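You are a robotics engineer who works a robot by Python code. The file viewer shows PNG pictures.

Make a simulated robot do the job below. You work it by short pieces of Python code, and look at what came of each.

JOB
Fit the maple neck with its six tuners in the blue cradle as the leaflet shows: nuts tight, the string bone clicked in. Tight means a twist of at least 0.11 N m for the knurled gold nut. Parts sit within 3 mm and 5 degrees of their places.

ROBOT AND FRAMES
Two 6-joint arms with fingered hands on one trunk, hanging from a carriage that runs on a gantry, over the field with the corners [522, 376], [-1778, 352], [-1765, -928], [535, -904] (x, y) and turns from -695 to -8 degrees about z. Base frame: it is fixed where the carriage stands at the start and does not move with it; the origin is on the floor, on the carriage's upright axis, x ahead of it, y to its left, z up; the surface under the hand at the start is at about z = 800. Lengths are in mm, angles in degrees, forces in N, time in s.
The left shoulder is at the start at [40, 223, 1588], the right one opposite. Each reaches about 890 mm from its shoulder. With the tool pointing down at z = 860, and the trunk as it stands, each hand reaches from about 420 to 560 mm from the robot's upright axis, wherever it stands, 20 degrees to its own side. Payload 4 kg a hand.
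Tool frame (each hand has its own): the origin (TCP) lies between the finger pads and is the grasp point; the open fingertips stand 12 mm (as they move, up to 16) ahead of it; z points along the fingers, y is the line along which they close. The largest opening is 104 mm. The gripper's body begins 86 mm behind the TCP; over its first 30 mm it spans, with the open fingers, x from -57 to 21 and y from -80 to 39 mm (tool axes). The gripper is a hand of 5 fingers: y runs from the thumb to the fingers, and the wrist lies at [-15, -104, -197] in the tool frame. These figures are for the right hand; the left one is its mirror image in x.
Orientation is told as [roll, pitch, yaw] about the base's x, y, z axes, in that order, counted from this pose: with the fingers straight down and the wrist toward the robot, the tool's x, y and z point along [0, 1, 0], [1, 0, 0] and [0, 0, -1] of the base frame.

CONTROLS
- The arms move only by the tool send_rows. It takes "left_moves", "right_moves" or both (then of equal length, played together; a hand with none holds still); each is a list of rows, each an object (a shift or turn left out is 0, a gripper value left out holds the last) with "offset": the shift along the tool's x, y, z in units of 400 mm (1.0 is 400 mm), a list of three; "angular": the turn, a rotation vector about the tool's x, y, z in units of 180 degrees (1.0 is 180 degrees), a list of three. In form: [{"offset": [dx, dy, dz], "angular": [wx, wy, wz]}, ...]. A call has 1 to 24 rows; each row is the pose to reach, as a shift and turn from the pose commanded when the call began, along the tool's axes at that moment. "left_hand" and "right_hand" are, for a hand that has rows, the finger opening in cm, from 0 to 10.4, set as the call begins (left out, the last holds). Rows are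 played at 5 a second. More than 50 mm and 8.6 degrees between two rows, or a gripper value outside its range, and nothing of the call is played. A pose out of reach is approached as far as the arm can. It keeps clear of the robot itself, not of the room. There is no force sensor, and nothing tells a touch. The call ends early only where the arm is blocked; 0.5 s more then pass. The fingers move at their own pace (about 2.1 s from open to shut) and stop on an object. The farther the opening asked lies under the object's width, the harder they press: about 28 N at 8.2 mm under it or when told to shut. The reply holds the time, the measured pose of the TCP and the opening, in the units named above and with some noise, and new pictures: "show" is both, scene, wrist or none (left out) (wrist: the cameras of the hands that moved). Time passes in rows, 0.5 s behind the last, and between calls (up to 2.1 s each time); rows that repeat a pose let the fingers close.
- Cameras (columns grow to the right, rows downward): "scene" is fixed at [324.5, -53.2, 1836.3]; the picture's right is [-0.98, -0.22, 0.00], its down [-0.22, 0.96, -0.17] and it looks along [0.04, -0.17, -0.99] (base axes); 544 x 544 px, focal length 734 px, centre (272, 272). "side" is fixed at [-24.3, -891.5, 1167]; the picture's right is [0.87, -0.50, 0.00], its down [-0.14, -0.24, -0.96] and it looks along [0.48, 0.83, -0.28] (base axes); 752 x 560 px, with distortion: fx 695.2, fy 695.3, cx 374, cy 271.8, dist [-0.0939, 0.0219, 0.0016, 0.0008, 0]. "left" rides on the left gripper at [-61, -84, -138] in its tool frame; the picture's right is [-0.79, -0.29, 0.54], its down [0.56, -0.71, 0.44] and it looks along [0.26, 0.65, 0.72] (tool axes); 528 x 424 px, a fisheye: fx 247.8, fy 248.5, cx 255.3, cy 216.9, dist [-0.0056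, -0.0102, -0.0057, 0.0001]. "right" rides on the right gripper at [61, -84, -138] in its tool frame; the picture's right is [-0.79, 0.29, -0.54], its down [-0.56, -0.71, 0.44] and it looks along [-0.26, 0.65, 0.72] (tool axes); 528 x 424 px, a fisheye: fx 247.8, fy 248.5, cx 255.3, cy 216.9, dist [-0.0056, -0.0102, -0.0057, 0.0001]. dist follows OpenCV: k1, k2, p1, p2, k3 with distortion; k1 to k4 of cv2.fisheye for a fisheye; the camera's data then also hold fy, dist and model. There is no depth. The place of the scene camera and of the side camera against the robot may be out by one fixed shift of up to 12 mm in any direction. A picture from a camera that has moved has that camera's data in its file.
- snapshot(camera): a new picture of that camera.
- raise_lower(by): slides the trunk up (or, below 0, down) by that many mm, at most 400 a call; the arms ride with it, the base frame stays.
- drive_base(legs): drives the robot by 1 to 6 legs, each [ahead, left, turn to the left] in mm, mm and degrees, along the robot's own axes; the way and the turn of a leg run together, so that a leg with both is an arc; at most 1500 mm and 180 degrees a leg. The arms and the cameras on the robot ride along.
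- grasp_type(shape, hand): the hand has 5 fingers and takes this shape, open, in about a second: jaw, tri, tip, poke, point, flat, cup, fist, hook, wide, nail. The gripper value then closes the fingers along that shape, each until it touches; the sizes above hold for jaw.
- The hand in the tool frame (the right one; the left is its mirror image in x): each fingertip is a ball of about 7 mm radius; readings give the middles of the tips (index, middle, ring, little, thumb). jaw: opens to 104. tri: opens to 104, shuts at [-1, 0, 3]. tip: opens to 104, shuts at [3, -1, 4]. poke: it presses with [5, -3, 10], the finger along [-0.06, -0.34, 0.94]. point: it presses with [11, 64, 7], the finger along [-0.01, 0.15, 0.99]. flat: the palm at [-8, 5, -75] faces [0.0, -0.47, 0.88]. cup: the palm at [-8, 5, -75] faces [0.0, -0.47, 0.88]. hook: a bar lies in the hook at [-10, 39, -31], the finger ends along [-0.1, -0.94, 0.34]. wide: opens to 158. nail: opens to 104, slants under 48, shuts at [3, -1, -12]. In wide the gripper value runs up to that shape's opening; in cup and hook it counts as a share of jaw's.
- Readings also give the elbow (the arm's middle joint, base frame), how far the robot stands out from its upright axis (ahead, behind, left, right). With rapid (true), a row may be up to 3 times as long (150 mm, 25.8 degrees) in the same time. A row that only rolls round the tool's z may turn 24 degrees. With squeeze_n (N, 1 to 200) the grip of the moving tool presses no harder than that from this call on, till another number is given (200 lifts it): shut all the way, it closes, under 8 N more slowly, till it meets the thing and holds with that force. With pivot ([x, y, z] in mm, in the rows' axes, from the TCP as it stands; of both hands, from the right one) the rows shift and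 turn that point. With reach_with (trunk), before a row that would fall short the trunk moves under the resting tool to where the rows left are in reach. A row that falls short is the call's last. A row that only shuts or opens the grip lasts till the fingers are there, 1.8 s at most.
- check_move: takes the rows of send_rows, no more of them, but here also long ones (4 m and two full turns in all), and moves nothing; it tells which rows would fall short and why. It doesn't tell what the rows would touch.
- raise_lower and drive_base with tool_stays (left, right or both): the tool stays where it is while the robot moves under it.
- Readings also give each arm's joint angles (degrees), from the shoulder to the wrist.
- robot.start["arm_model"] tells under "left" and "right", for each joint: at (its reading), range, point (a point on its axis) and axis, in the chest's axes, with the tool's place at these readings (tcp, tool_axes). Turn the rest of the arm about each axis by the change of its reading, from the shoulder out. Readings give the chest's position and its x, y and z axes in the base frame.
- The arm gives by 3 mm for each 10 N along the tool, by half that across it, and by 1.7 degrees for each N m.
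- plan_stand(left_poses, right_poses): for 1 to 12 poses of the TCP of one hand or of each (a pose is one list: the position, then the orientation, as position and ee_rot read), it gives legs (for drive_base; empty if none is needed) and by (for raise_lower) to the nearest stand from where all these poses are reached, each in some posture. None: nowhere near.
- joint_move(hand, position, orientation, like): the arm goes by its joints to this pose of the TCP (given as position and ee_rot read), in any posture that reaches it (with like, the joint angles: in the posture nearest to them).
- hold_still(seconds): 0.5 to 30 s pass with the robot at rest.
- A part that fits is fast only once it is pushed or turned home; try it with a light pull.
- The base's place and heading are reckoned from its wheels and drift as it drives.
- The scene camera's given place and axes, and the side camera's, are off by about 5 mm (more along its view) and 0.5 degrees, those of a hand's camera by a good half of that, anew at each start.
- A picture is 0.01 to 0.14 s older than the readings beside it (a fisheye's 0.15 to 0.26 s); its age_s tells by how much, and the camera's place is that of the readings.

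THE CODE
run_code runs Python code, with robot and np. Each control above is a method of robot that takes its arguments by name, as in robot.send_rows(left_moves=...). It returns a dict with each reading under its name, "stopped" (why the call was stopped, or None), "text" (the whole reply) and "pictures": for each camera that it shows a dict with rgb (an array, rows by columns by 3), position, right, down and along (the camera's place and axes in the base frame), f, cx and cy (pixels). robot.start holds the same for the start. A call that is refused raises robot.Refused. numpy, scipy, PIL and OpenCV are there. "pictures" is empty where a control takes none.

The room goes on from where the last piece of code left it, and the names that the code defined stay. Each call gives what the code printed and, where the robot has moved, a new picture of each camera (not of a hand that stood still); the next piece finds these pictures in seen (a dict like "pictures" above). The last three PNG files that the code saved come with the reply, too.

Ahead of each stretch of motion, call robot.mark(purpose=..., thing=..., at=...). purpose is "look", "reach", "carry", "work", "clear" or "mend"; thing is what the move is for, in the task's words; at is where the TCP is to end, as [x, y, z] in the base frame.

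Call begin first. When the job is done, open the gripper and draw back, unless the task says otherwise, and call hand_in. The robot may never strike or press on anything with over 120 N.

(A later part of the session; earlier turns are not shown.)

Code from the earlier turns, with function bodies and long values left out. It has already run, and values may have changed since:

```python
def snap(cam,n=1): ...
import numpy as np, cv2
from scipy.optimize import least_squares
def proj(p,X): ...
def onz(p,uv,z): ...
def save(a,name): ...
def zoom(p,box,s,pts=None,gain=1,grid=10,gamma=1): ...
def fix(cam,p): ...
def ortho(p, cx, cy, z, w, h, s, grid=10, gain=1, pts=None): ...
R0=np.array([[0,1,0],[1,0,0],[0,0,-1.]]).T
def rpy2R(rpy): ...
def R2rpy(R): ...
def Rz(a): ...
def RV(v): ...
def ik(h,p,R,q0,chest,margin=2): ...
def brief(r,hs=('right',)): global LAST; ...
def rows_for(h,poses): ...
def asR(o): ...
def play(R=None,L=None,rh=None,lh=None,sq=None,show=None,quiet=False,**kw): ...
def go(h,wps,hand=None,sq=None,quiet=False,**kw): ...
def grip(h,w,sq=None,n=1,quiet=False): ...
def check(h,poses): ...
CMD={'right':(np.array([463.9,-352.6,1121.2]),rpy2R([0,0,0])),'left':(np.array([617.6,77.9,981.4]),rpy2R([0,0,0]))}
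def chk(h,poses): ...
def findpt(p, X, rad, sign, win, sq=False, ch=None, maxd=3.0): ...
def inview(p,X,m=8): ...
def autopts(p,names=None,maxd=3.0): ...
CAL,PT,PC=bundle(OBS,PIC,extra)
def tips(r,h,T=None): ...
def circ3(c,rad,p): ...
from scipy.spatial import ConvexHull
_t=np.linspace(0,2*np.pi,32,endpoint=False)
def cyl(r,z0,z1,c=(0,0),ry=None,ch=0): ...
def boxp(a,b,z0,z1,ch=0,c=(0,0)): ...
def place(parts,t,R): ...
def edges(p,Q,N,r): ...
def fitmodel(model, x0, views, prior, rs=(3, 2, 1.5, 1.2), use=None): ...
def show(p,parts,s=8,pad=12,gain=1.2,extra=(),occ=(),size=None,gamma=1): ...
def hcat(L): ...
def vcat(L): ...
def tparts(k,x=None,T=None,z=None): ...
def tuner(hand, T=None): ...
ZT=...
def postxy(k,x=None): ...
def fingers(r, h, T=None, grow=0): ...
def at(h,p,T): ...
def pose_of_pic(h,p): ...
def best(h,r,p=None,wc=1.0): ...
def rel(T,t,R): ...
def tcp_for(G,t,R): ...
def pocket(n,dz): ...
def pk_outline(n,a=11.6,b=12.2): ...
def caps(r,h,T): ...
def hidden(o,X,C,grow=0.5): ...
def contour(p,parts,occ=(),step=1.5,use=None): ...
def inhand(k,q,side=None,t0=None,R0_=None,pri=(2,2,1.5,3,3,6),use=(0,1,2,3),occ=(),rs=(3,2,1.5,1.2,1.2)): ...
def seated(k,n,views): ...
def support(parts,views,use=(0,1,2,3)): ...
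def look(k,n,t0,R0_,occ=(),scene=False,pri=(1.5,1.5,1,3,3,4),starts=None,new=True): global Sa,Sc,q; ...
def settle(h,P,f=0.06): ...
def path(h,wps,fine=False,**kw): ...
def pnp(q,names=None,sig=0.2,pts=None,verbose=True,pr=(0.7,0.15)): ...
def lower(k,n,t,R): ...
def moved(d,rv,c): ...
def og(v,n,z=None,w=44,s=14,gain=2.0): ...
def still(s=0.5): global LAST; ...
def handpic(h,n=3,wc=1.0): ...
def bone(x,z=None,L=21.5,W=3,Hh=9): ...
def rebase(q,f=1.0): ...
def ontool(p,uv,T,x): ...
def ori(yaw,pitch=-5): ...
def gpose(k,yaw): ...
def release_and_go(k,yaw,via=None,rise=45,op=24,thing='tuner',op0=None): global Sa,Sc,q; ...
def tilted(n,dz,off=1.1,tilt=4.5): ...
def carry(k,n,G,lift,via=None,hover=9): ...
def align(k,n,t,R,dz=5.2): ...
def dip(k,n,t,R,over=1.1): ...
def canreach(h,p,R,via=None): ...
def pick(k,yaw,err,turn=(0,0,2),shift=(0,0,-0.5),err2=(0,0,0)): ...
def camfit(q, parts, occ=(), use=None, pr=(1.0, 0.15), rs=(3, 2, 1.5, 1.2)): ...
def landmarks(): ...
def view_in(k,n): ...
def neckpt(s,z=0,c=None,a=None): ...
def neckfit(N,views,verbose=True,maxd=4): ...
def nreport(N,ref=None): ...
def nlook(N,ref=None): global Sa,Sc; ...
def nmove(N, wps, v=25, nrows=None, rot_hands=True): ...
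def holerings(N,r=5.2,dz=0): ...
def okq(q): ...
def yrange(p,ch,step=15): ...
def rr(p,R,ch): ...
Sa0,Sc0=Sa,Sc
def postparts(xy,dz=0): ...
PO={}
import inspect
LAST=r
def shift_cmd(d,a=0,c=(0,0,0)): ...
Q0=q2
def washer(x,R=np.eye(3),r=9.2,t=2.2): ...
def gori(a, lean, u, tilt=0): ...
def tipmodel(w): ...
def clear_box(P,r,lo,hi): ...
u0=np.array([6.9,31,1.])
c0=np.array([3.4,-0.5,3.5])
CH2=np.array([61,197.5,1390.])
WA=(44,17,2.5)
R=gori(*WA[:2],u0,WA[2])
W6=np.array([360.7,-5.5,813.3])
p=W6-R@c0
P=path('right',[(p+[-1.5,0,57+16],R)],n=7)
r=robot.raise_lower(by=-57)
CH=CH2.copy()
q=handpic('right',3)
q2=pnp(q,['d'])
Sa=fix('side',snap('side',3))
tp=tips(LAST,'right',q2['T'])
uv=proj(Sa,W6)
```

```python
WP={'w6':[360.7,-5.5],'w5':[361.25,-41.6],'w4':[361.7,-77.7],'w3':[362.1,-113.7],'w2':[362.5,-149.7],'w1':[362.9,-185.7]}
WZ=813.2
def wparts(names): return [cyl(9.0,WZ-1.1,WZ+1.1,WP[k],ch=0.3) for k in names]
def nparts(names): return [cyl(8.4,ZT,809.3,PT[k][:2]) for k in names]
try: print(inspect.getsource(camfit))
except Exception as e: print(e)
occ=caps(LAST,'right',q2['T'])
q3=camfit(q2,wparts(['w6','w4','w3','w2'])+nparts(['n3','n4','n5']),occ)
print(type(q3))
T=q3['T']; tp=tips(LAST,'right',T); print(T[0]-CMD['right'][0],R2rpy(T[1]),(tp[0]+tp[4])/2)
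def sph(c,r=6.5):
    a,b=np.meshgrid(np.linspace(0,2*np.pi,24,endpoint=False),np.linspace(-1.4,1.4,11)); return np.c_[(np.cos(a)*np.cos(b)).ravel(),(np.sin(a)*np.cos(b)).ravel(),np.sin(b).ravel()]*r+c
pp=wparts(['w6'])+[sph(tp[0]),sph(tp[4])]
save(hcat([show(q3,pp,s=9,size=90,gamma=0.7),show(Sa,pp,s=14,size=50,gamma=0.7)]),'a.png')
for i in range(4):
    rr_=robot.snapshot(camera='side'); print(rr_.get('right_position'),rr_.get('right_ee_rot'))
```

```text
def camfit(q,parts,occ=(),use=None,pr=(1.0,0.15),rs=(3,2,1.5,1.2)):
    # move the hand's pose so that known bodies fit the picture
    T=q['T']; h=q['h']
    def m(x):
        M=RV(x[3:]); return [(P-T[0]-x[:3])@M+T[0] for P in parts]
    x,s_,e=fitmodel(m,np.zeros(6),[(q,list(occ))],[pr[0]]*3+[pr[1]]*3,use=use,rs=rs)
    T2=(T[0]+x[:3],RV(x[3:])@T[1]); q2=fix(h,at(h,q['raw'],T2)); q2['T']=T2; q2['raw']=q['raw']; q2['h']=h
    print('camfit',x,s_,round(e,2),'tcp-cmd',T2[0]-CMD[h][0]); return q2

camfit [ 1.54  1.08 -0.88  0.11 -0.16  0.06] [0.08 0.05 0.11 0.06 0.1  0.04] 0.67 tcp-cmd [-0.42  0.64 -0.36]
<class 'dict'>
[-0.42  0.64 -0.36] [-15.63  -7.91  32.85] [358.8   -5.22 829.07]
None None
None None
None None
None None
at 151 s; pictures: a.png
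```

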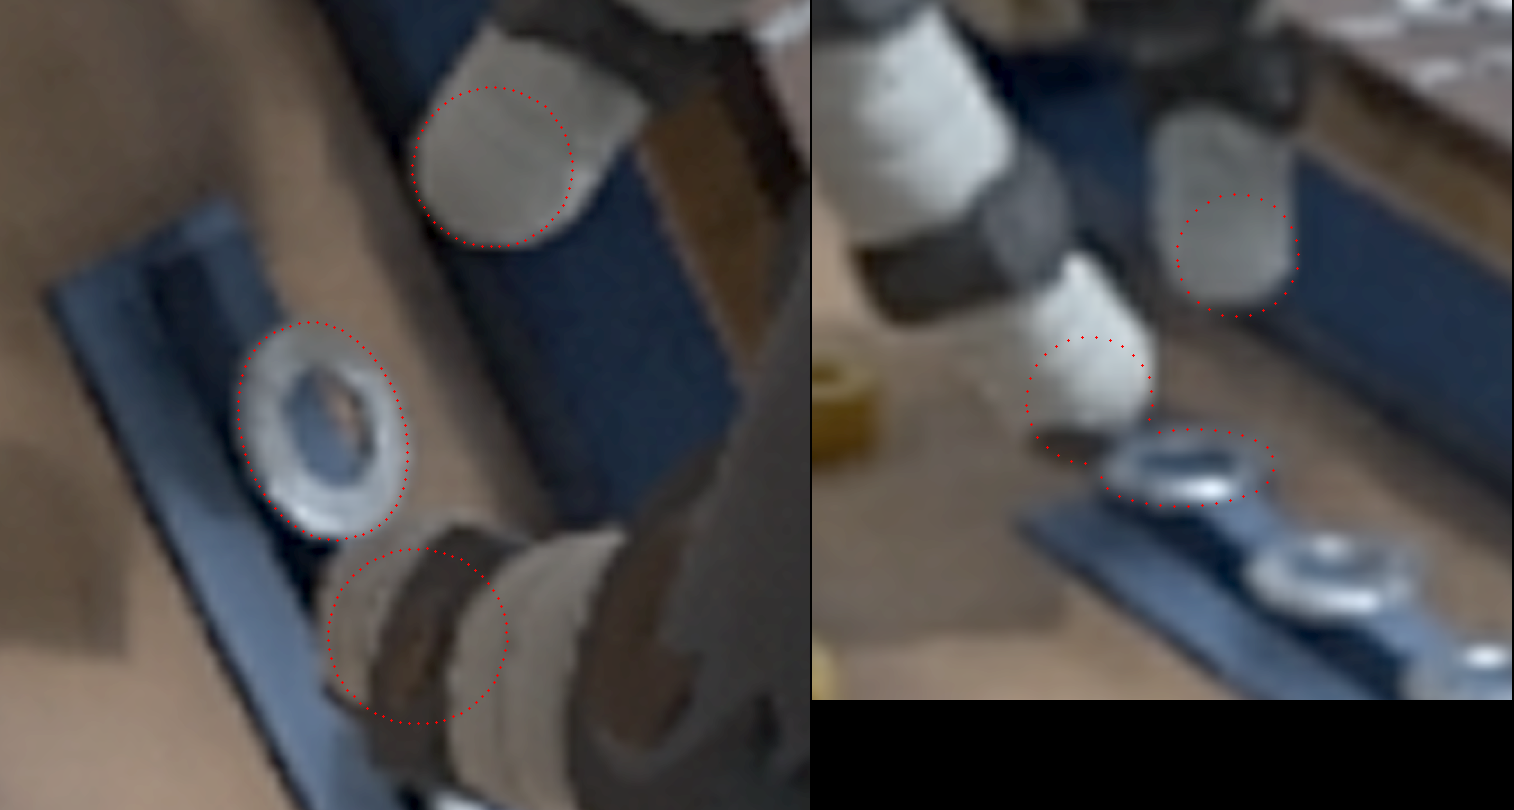

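```python
p0,R=CMD['right']
P=settle('right',path('right',[(p0+[1.7,-0.3,-16.3],R)],v=7))
print(len(P)); r=play(R=P)
q=handpic('right',3); Sa=fix('side',snap('side',3))
occ=caps(LAST,'right',q['T'])
q3=camfit(q,wparts(['w4','w3','w2'])+nparts(['n3','n4','n5']),occ)
T=q3['T']; tp=tips(LAST,'right',T); print(T[0]-CMD['right'][0],R2rpy(T[1]),(tp[0]+tp[4])/2,tp[[0,4]],LAST['right_fingertips'])
pp=wparts(['w6'])+[sph(tp[0]),sph(tp[4],7)]
save(hcat([show(q3,pp,s=9,size=90,gamma=0.7),show(Sa,pp,s=14,size=50,gamma=0.7)]),'a.png')
```

```text
5
t 151.9 stopped None chest [61.3, 196.9, 1389.8]
  right [361.3  -7.8 818.2] [-15.6, -7.6, 32.9] w 26.3 | meas-cmd [-0.77  0.01  0.88] [0.04 0.24 0.5 ] q [-33.7, -9.1, 0.0, 116.6, 15.4, -39.7, -53.3]
camfit [ 0.81  0.31  0.46 -0.02 -0.19  0.12] [0.07 0.05 0.11 0.05 0.1  0.04] 0.67 tcp-cmd [0.68 0.43 0.61]
[0.68 0.43 0.61] [-15.8   -7.87  32.84] [361.61  -5.74 813.73] [[376.27   7.99 814.97]
 [346.94 -19.47 812.49]] [[6.9, 19.1, 3.9], [-10.3, -4.7, -47.5], [-25.0, -7.5, -55.0], [-41.6, -10.9, -61.4], [-0.8, -20.4, 3.0]]
at 152 s; pictures: scene, right, side, a.png
```

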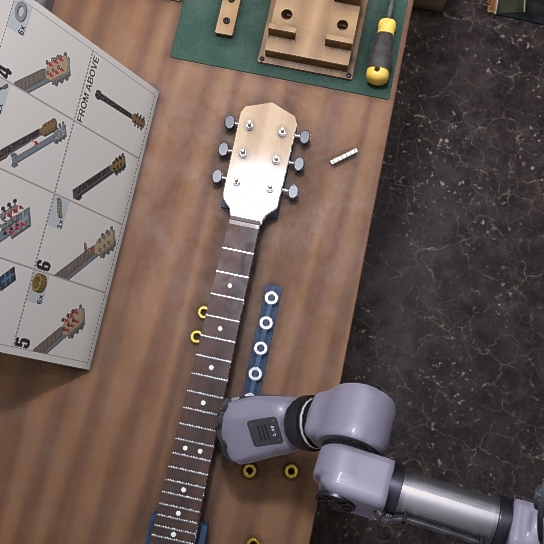

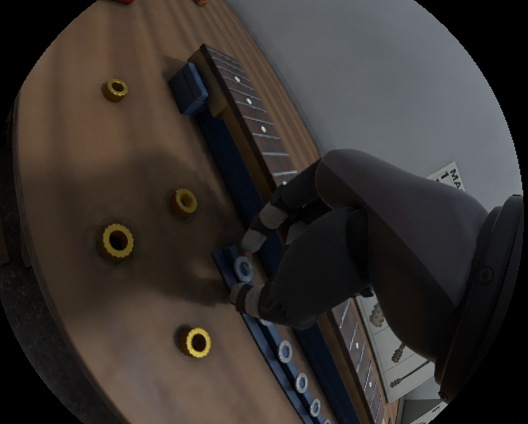

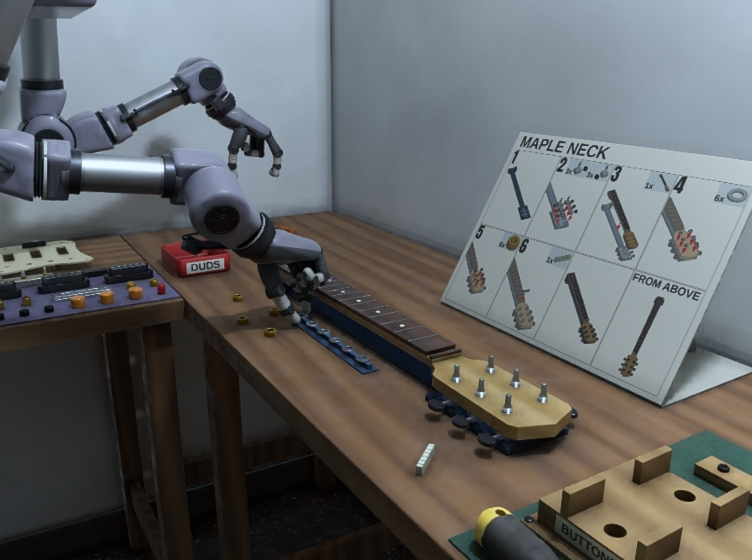

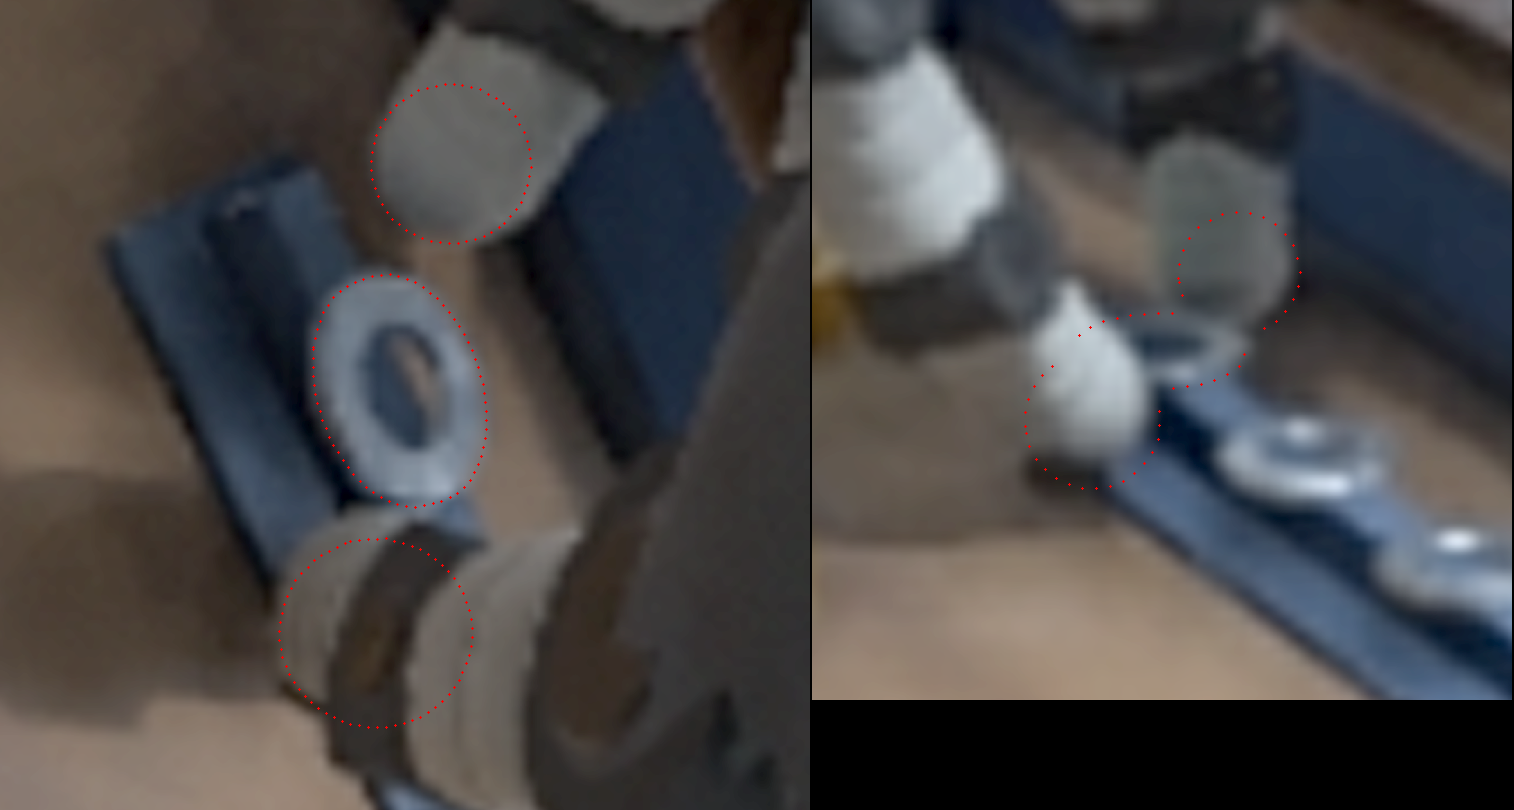

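```python
p0,R=CMD['right']
r=play(R=[(p0+[0,0,-0.6],R)]*4,rh=10,sq=7)
print(r['right_fingertips'])
q=handpic('right',3); Sa=fix('side',snap('side',3))
tp=tips(LAST,'right',q['T'])
pp=wparts(['w6'])+[sph(tp[0]),sph(tp[4],7)]
save(hcat([show(q,pp,s=9,size=90,gamma=0.7),show(Sa,pp,s=14,size=50,gamma=0.7)]),'a.png')
```

```text
t 153.6 stopped None chest [61.5, 196.9, 1389.8]
  right [361.9  -7.4 819.2] [-15.6, -7.7, 32.9] w 11.7 | meas-cmd [-0.17  0.41  2.48] [0.09 0.15 0.5 ] q [-33.7, -9.1, 0.0, 116.7, 15.4, -39.8, -53.3]
[[6.2, 10.5, 4.1], [-11.1, -3.7, -52.6], [-26.4, -6.1, -61.0], [-42.0, -8.9, -66.7], [-0.5, -10.8, 1.9]]
at 154 s; pictures: scene, right, side, a.png
```

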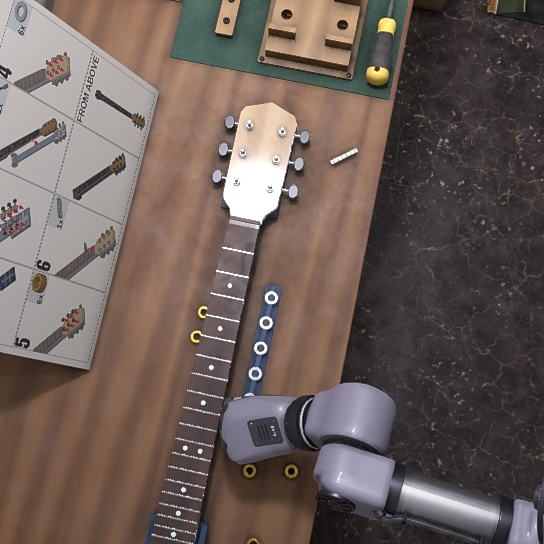

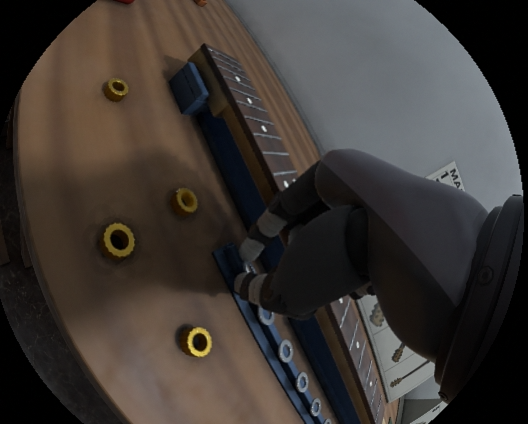

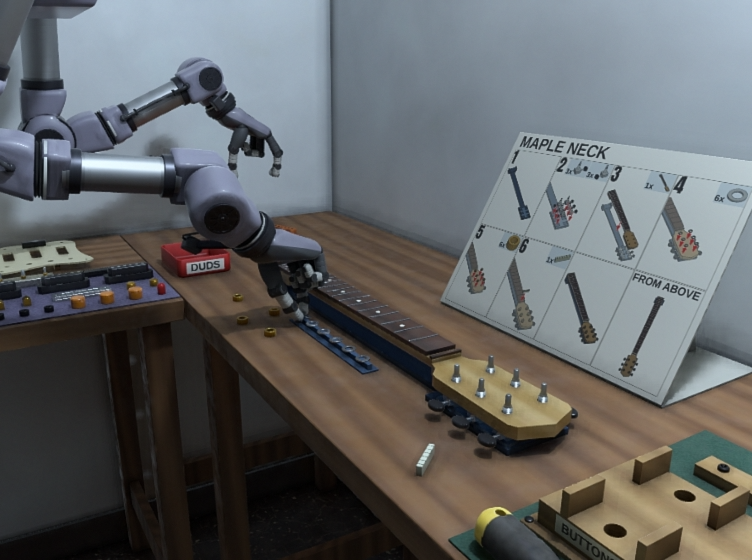

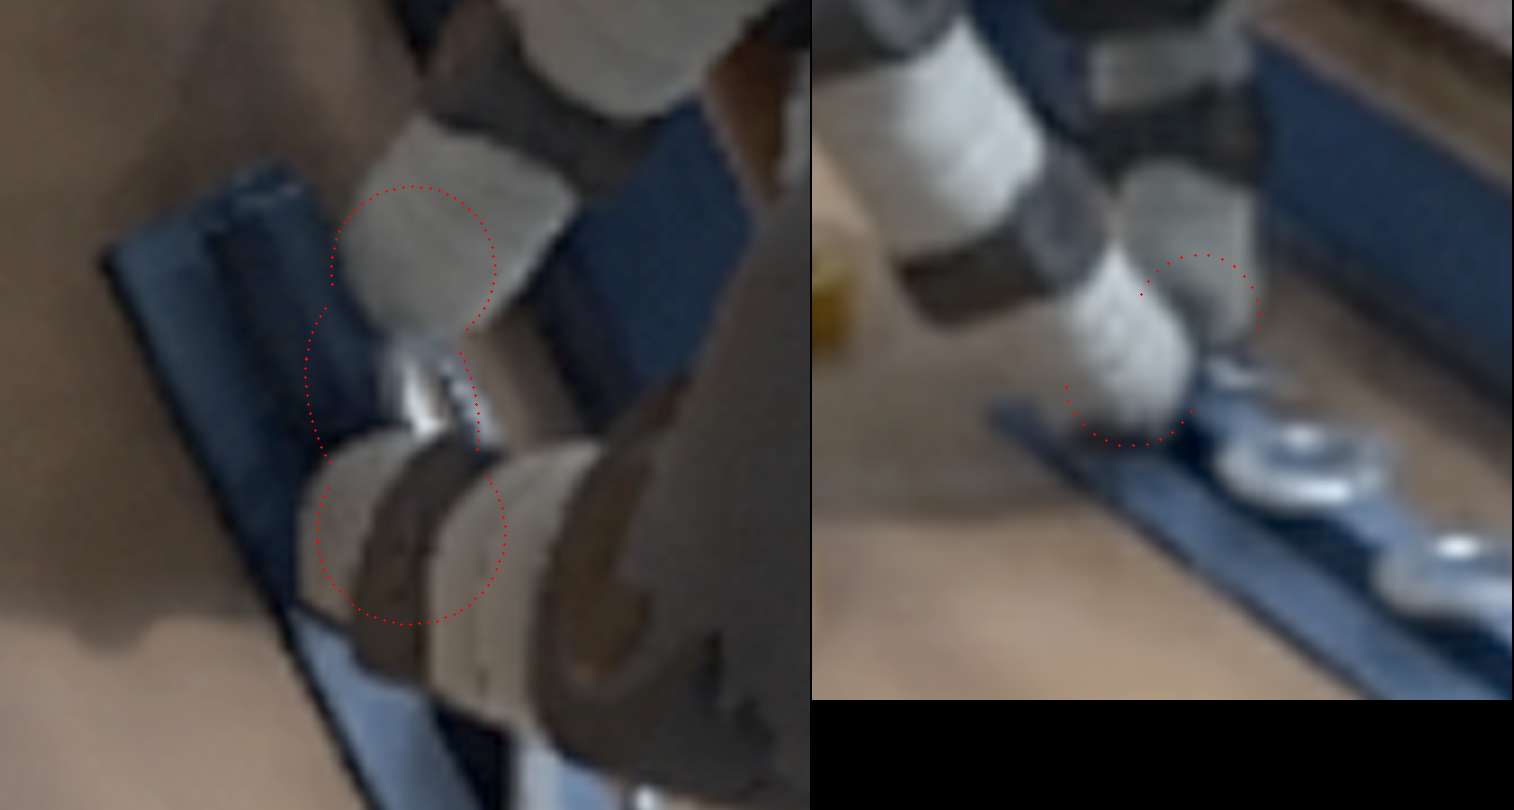

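```python
q=handpic('right',6); Sa=fix('side',snap('side',8))
uv=proj(q,W6); a=zoom(q,(uv[0]-25,uv[1]-25,uv[0]+30,uv[1]+30),15,gamma=0.6,grid=5)
uv=proj(Sa,W6); b=zoom(Sa,(uv[0]-18,uv[1]-18,uv[0]+18,uv[1]+16),22,gamma=0.7,grid=5)
save(hcat([a,b]),'a.png')
print(LAST['text'])
```

```text
clock: 153.6
left_position: [481.2, 486.5, 951.0]
left_ee_rot: [0.1, -0.1, -0.1]
left_gripper_width: 70.9
left_shape: tri
left_fingertips: [[-8.8, 43.5, 4.6], [9.7, 42.8, 4.5], [26.2, -7.3, -56.4], [41.6, -9.9, -61.5], [0.7, -44.3, 2.6]]
left_joint angles: [-8.6, 5.2, 0.0, 123.1, 3.7, -77.3, 3.0]
left_elbow: [80.8, 453.0, 1046.2]
right_position: [361.9, -7.4, 819.2]
right_ee_rot: [-15.6, -7.7, 32.9]
right_gripper_width: 11.7
right_shape: tip
right_fingertips: [[6.2, 10.5, 4.1], [-11.1, -3.7, -52.6], [-26.4, -6.1, -61.0], [-42.0, -8.9, -66.7], [-0.5, -10.8, 1.9]]
right_joint angles: [-33.7, -9.1, 0.0, 116.7, 15.4, -39.8, -53.3]
right_elbow: [-62.4, 31.5, 1091.1]
right joints allow a turn about the tool's z of: [0.0, -110.0]
trunk travel left (down, up): [-563.0, 237.0]
robot x, y, heading: [57.9, 197.0, -0.1]
stands out: [491.0, 188.0, 351.0, 294.0]
chest position: [61.5, 196.9, 1389.8]
chest axes: [[1.0, -0.0017, 0.0002], [0.0017, 1.0, 0.0], [-0.0002, 0.0, 1.0]]
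at 154 s; pictures: a.png
```

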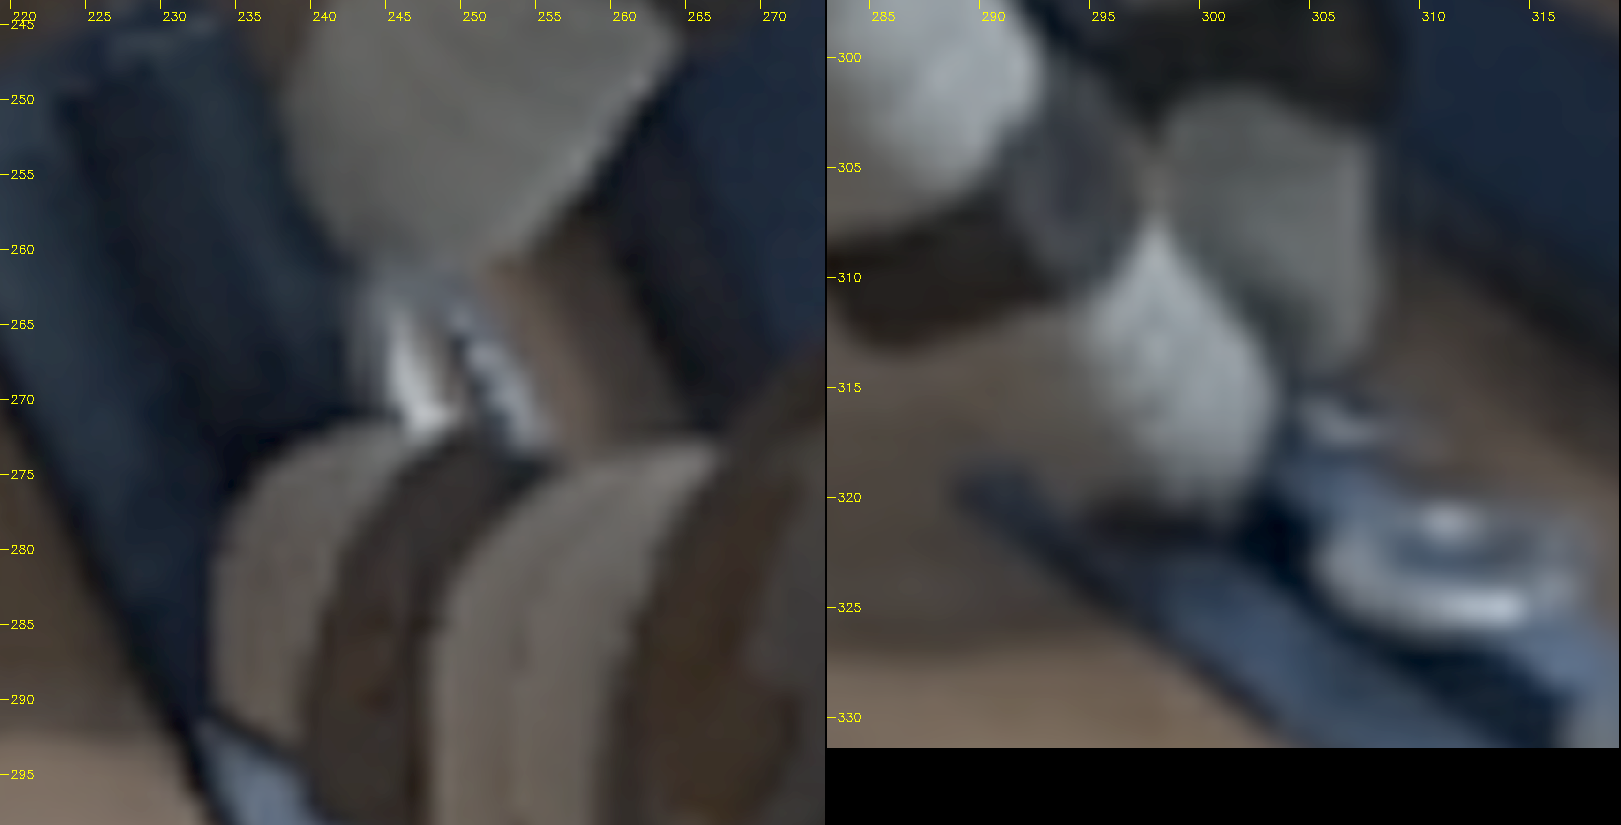

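```python
occ=caps(LAST,'right',q['T'])
q3=camfit(q,wparts(['w4','w3','w2'])+nparts(['n3','n4','n5']),occ)
T=q3['T']; tp=tips(LAST,'right',T); print(tp[[0,4]], q3['position']-W6)
def ringpts(x,r=9.,t=2.2,ch=0.4): return cyl(r,-t/2,t/2,ch=ch)@RV([x[3],x[4],0]).T+x[:3]
def sil(p,P,pts):
    H=ConvexHull(proj(p,P)); return (np.array(pts)@H.equations[:,:2].T+H.equations[:,2]).max(1)
ph=[(243.0,263),(243,267),(244,271),(250,262.5),(253,267),(255.5,272)]
ps=[(310.5,317.3),(305,314.8),(308,315.6),(305.5,317.9),(308,318.1)]
def ringdist(x,c):
    v=RV([x[3],x[4],0]).T@(c-x[:3]); rr=np.hypot(v[0],v[1]); return np.hypot(max(rr-9,0,5.1-rr),max(abs(v[2])-1.1,0))
sol=[]
rng=np.random.default_rng(0)
for i in range(40):
    x0=np.r_[W6+rng.normal(0,3,3),rng.normal(0,20,2)]
    f=lambda x:np.r_[sil(q3,ringpts(x),ph)/0.5,sil(Sa,ringpts(x),ps)/0.6,(x[:3]-W6)/10]
    s_=least_squares(f,x0); sol.append((round(s_.cost,1),s_.x))
sol.sort(key=lambda a:a[0]); seen_=[]
for c,x in sol:
    if any(np.abs(x-y).max()<3 for y in seen_): continue
    seen_.append(x); print(c,x,'dist to tips',ringdist(x,tp[0]).round(1),ringdist(x,tp[4]).round(1))
    if len(seen_)>5: break
ims=[]
for x in seen_[:3]:
    Rw=RV([x[3],x[4],0]); ex=[np.c_[r_*np.cos(_t),r_*np.sin(_t),0*_t+1.1]@Rw.T+x[:3] for r_ in(5.1,9)]
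    ims.append(vcat([show(q3,[ringpts(x)],s=11,size=44,gamma=0.6,extra=ex),show(Sa,[ringpts(x)],s=20,size=24,gamma=0.6,extra=ex)]))
save(hcat(ims),'a.png')
```

```text
camfit [-0.12  0.06 -0.25 -0.03 -0.21  0.16] [0.07 0.05 0.1  0.05 0.09 0.04] 0.61 tcp-cmd [0.03 0.34 0.98]
[[368.86   2.68 813.57]
 [353.86 -13.98 814.53]] [-132.     25.73  106.54]
0.7 [364.28 -10.26 813.43  -2.99  21.17] dist to tips 4.7 2.5
0.7 [ 364.32  -10.23  813.42   24.87 -156.42] dist to tips 4.7 2.6
3.9 [371.16 -11.37 807.81   1.85  56.22] dist to tips 6.3 11.5
3.9 [ 371.17  -11.38  807.81   -4.13 -123.7 ] dist to tips 6.3 11.5
6.8 [367.88 -10.82 810.34   2.21  55.38] dist to tips 4.9 8.5
7.5 [371.1  -11.14 807.39  11.1   55.05] dist to tips 6.3 11.2
at 154 s; pictures: a.png
```

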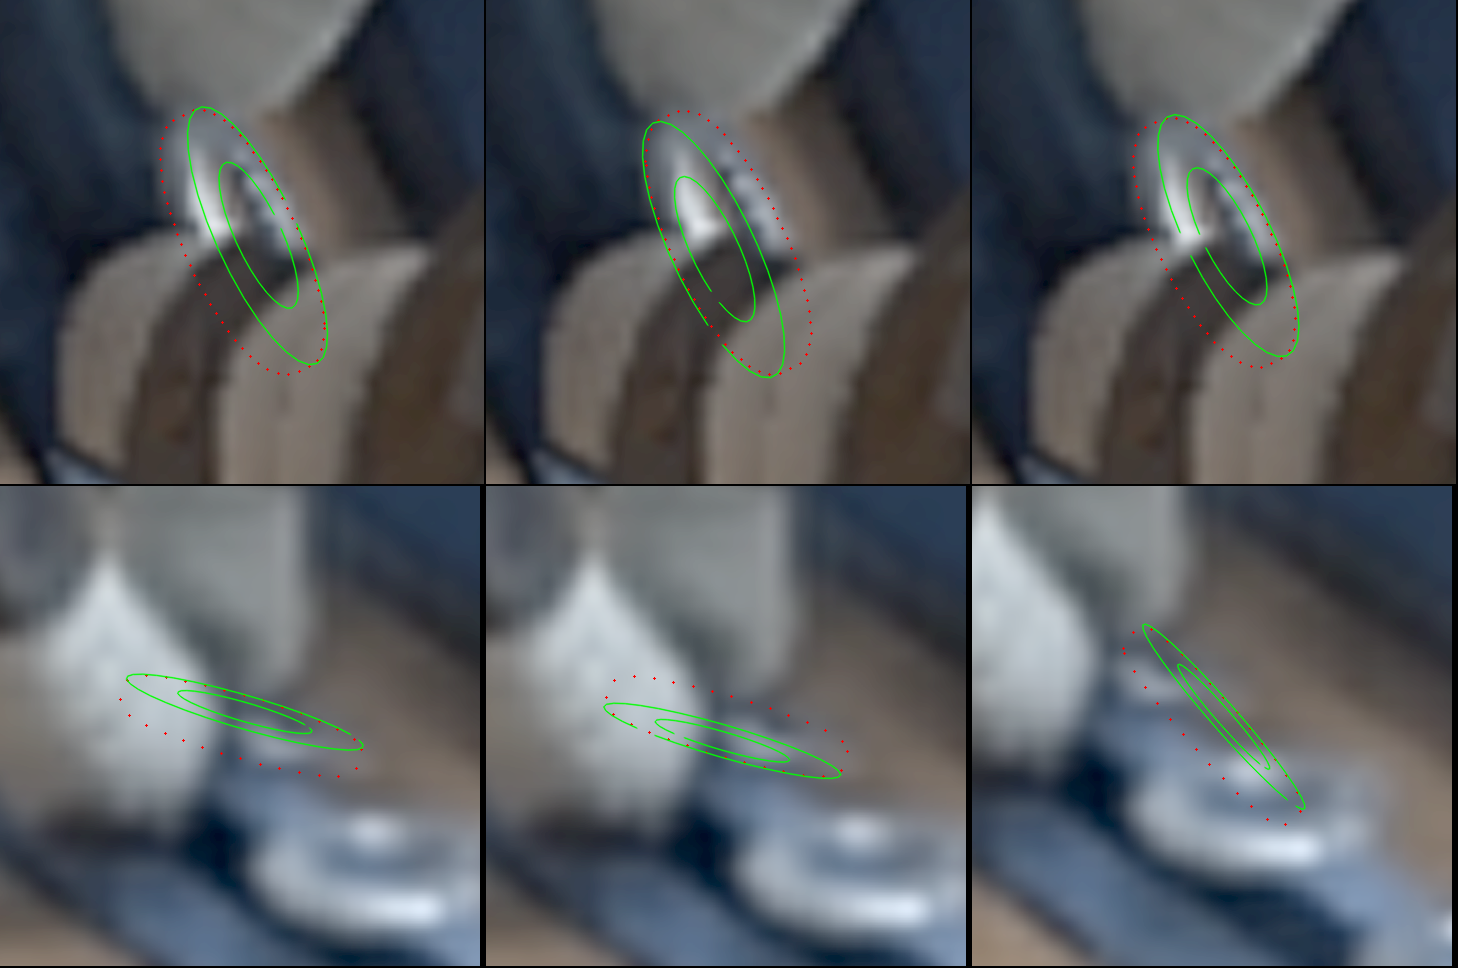

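```python
p0,R=CMD['right']
robot.mark(purpose='carry',thing='washer',at=(p0+[-3,0,7]).tolist())
P=[(p0+np.array(d),R) for d in([0,0,2],[-0.7,0,4],[-2,0,5.5],[-3,0,6.5])]
r=play(R=P); print(r['right_fingertips'])
q=handpic('right',6); Sa=fix('side',snap('side',8))
uv=proj(q,W6+[-3,0,6]); a=zoom(q,(uv[0]-30,uv[1]-30,uv[0]+35,uv[1]+35),13,gamma=0.6,grid=5)
uv=proj(Sa,W6+[-3,0,3]); b=zoom(Sa,(uv[0]-18,uv[1]-18,uv[0]+20,uv[1]+18),22,gamma=0.7,grid=5)
save(hcat([a,b]),'a.png')
```

```text
t 154.9 stopped None chest [61.3, 196.9, 1389.8]
  right [358.   -8.4 825.6] [-15.6, -7.6, 32.9] w 11.0 | meas-cmd [-1.07 -0.59  2.38] [0.04 0.24 0.5 ] q [-34.5, -9.3, 0.0, 118.2, 15.2, -40.6, -53.3]
[[6.3, 12.0, 4.4], [-9.8, -4.1, -46.4], [-25.6, -7.0, -55.3], [-41.8, -10.5, -61.7], [0.3, -12.7, 3.2]]
at 155 s; pictures: scene, right, side, a.png
```

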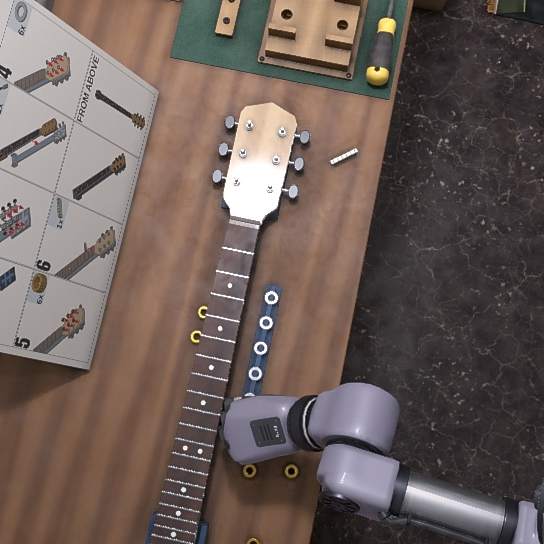

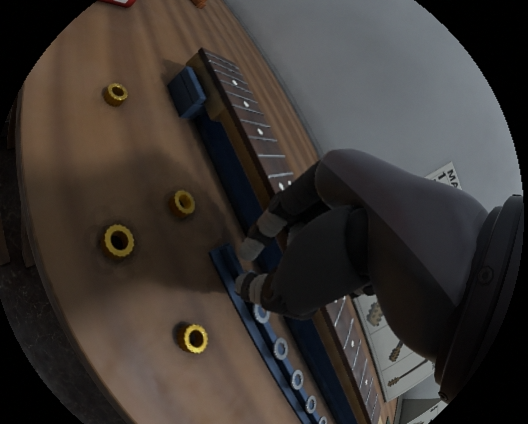

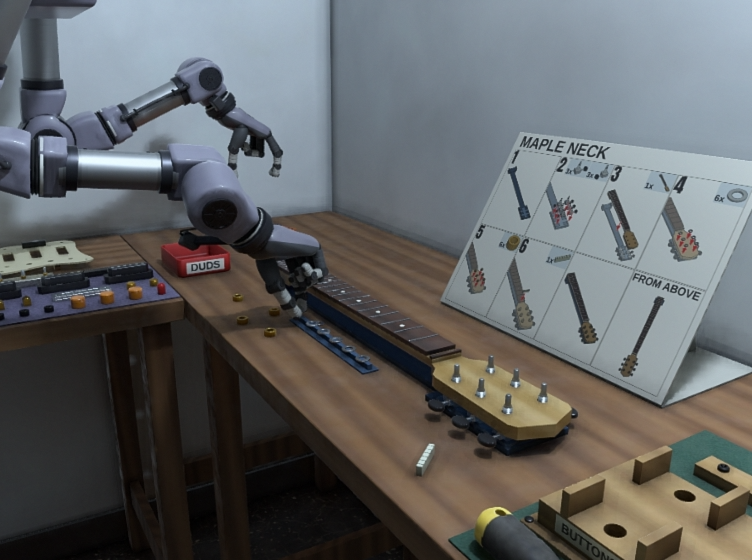

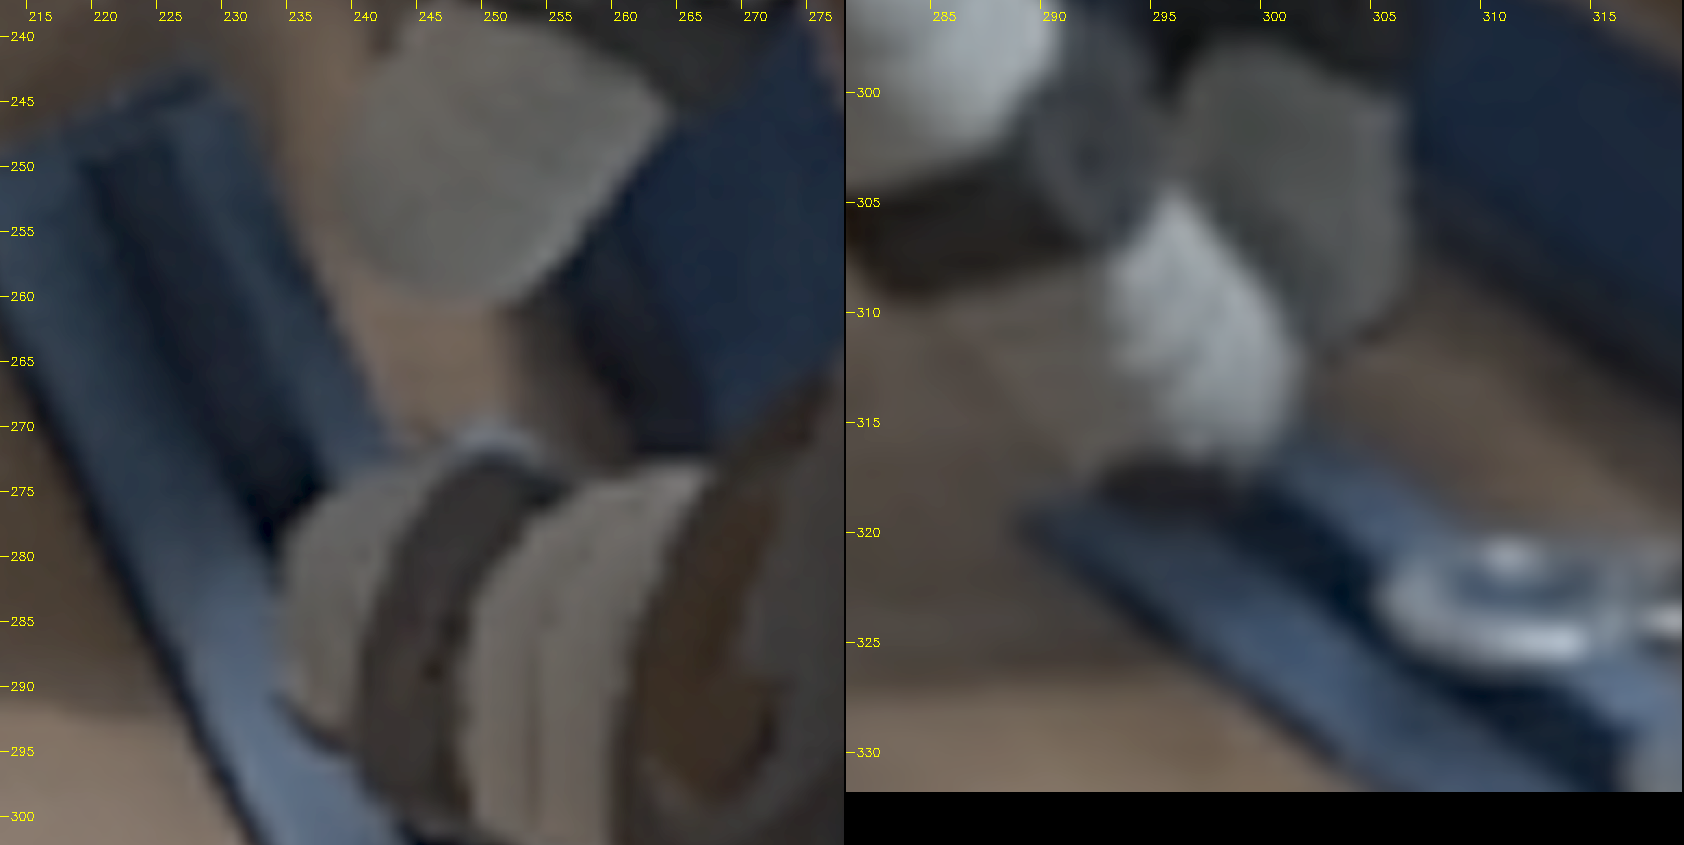

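```python
print(onz(Sa,(319,324),803.5), onz(q,(250,270),803.5))
uv=proj(Sa,[375,-17,803]); b=zoom(Sa,(uv[0]-22,uv[1]-18,uv[0]+22,uv[1]+18),18,gamma=0.7,grid=5); b0=zoom(Sa0,(uv[0]-22,uv[1]-18,uv[0]+22,uv[1]+18),18,gamma=0.7,grid=5)
save(hcat([b,b0]),'a.png')
for ch in([61,295,1390],[61,295,1340],[110,295,1390],[110,295,1340],[150,295,1340],[61,320,1340]):
    ch=np.array(ch,float)
    print(ch,[(k,yrange(np.r_[PO[k],845],ch)) for k in('F1','N1','F3','N3')],'w',yrange([375,-17,806],ch),'w5',yrange([361,-41,815],ch),'n1',yrange([452,-146,806],ch))
```

```text
[379.13 -27.19 803.5 ] [383.59 -14.42 803.5 ]
[  61.  295. 1390.] [('F1', [-115, 5]), ('N1', [-130, 5]), ('F3', [-145, 35]), ('N3', [-175, 50])] w [-55, 125] w5 [-130, 125] n1 [-175, 140]
[  61.  295. 1340.] [('F1', [-130, 20]), ('N1', [-10, 20]), ('F3', [-160, 65]), ('N3', [-145, -10])] w [-55, 110] w5 [-115, 110] n1 [-130, 110]
[ 110.  295. 1390.] [('F1', [-10, 5]), ('N1', [-10, 20]), ('F3', [-175, -10]), ('N3', [-190, -10])] w [-55, 125] w5 [-130, 125] n1 [-145, 125]
[ 110.  295. 1340.] [('F1', [-10, 20]), ('N1', [-10, 35]), ('F3', [-145, -10]), ('N3', None)] w [-40, 125] w5 [-70, 125] n1 [-130, 110]
[ 150.  295. 1340.] [('F1', [-10, 35]), ('N1', None), ('F3', None), ('N3', None)] w [-40, 125] w5 [-70, 125] n1 [-115, 125]
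[  61.  320. 1340.] [('F1', [-115, 5]), ('N1', [-10, 5]), ('F3', [-160, 50]), ('N3', [-175, -10])] w [-115, 110] w5 [-115, 110] n1 [-130, 110]
at 155 s; pictures: a.png
```

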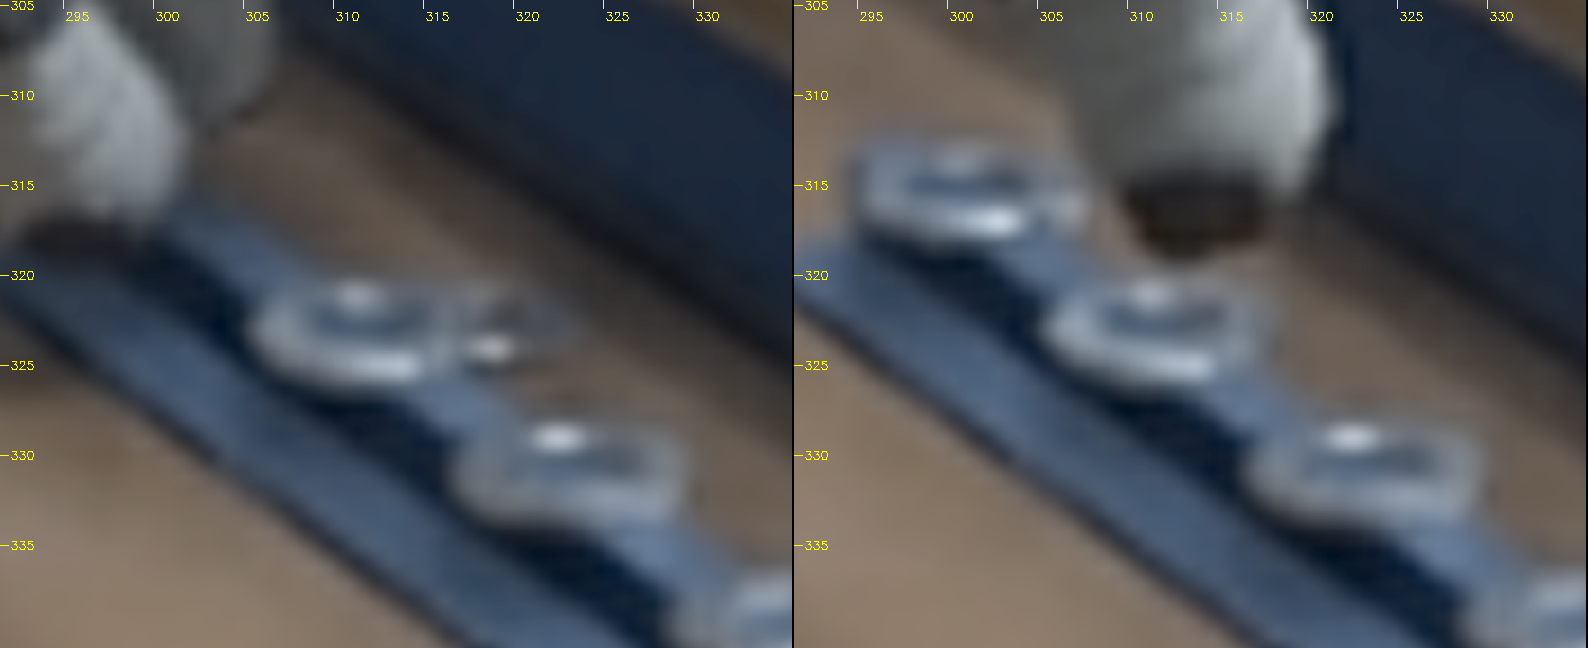

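```python
ql=handpic('left',3)
a=ortho(ql,450,560,ZT,500,600,1.8,grid=50,gain=1.5); save(a,'a.png')
x,sd,rms=fitmodel(lambda x:[cyl(9,ZT,ZT+2.2,x[:2],ch=0.3)],[382,-21],[(Sa,wparts(['w5','w4'])),(q,caps(LAST,'right',q['T']))],[3,3],rs=(2,1.5,1.2)); print(x,sd,rms)
WD=x.copy()
save(hcat([show(Sa,[cyl(9,ZT,ZT+2.2,x[:2],ch=0.3)],s=20,size=30,gamma=0.7),show(q,[cyl(9,ZT,ZT+2.2,x[:2],ch=0.3)],s=12,size=50,gamma=0.7)]),'b.png')
for y in(300,315,330):
    ch=np.array([61,y,1390.])
    for yaw in(-60,-75,-90):
        qq,e=ik('right',np.array([382,-21,806.]),rpy2R([0,0,yaw]),[0,0,0,100,0,-60,60],ch); print(y,yaw,qq,round(e,1))
```

```text
[380.22 -19.64] [0.7  0.49] 0.5319483425478586
300 -60 [-19.81  -6.28   0.    98.5  -41.6  -62.56  71.33] 0.0
300 -75 [-15.98  -8.06   0.    95.04 -45.48 -71.8   84.1 ] 0.0
300 -90 [-11.67  -8.79   0.    91.32 -46.23 -81.61  96.12] 0.0
315 -60 [-19.83  -3.66   0.    98.74 -39.08 -62.98  71.5 ] 0.0
315 -75 [-15.97  -5.6    0.    95.36 -43.   -72.19  84.02] 0.0
315 -90 [-11.65  -6.46   0.    91.68 -43.88 -81.92  95.9 ] 0.0
330 -60 [-19.87  -1.02   0.    98.87 -36.61 -63.3   71.8 ] 0.0
330 -75 [-15.98  -3.11   0.    95.58 -40.54 -72.5   84.06] 0.0
330 -90 [-11.65  -4.12   0.    91.93 -41.51 -82.16  95.78] 0.0
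at 155 s; pictures: a.png, b.png
```

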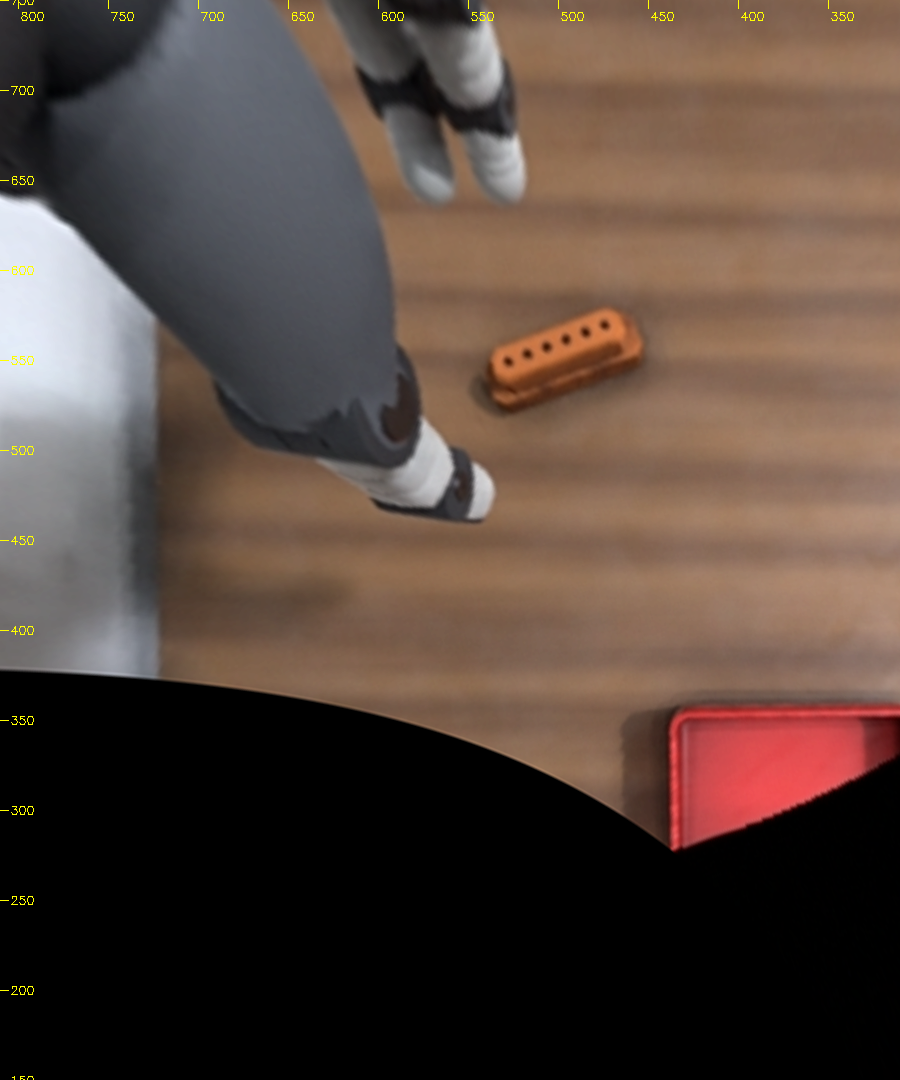

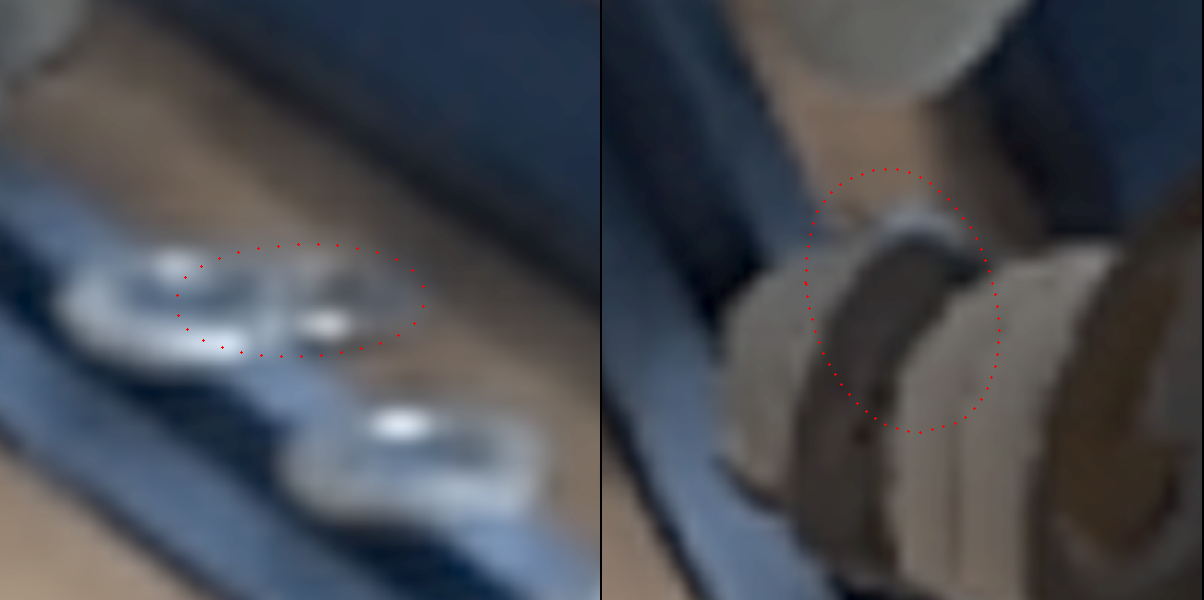

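```python
p0,R=CMD['right']; Rn=rpy2R([0,0,-90])
robot.mark(purpose='mend',thing='washer',at=[378,-22,880])
P=path('right',[(p0+[-4,0,28],R),(np.array([360,-70,878.]),rpy2R([-8,-4,5])),(np.array([377,-132,882.]),rpy2R([0,0,-50])),(np.array([377,-132,882.]),Rn)],v=35,w=8.2)
print(len(P),chk('right',P))
qq=LAST['right_joint angles']
for p_,R_ in P:
    qq,e=ik('right',p_,R_,qq,CH); print(qq[1].round(1),end=' ')
```

```text
17 right hand would fall short: row 1, 2 (row 1: the arm would meet the robot's body; short by 5.0 mm and 0.0 degrees; another posture of the arm reaches the last pose; with reach_with the robot looks for a place from which the rows are in reach)
-10.5 -10.6 -9.4 -7.7 -6.3 -6.7 -6.9 -6.8 -6.5 -5.9 -5.1 -5.5 -7.2 -8.4 -9.2 -9.6 -9.6
at 155 s; pictures: scene, side
```

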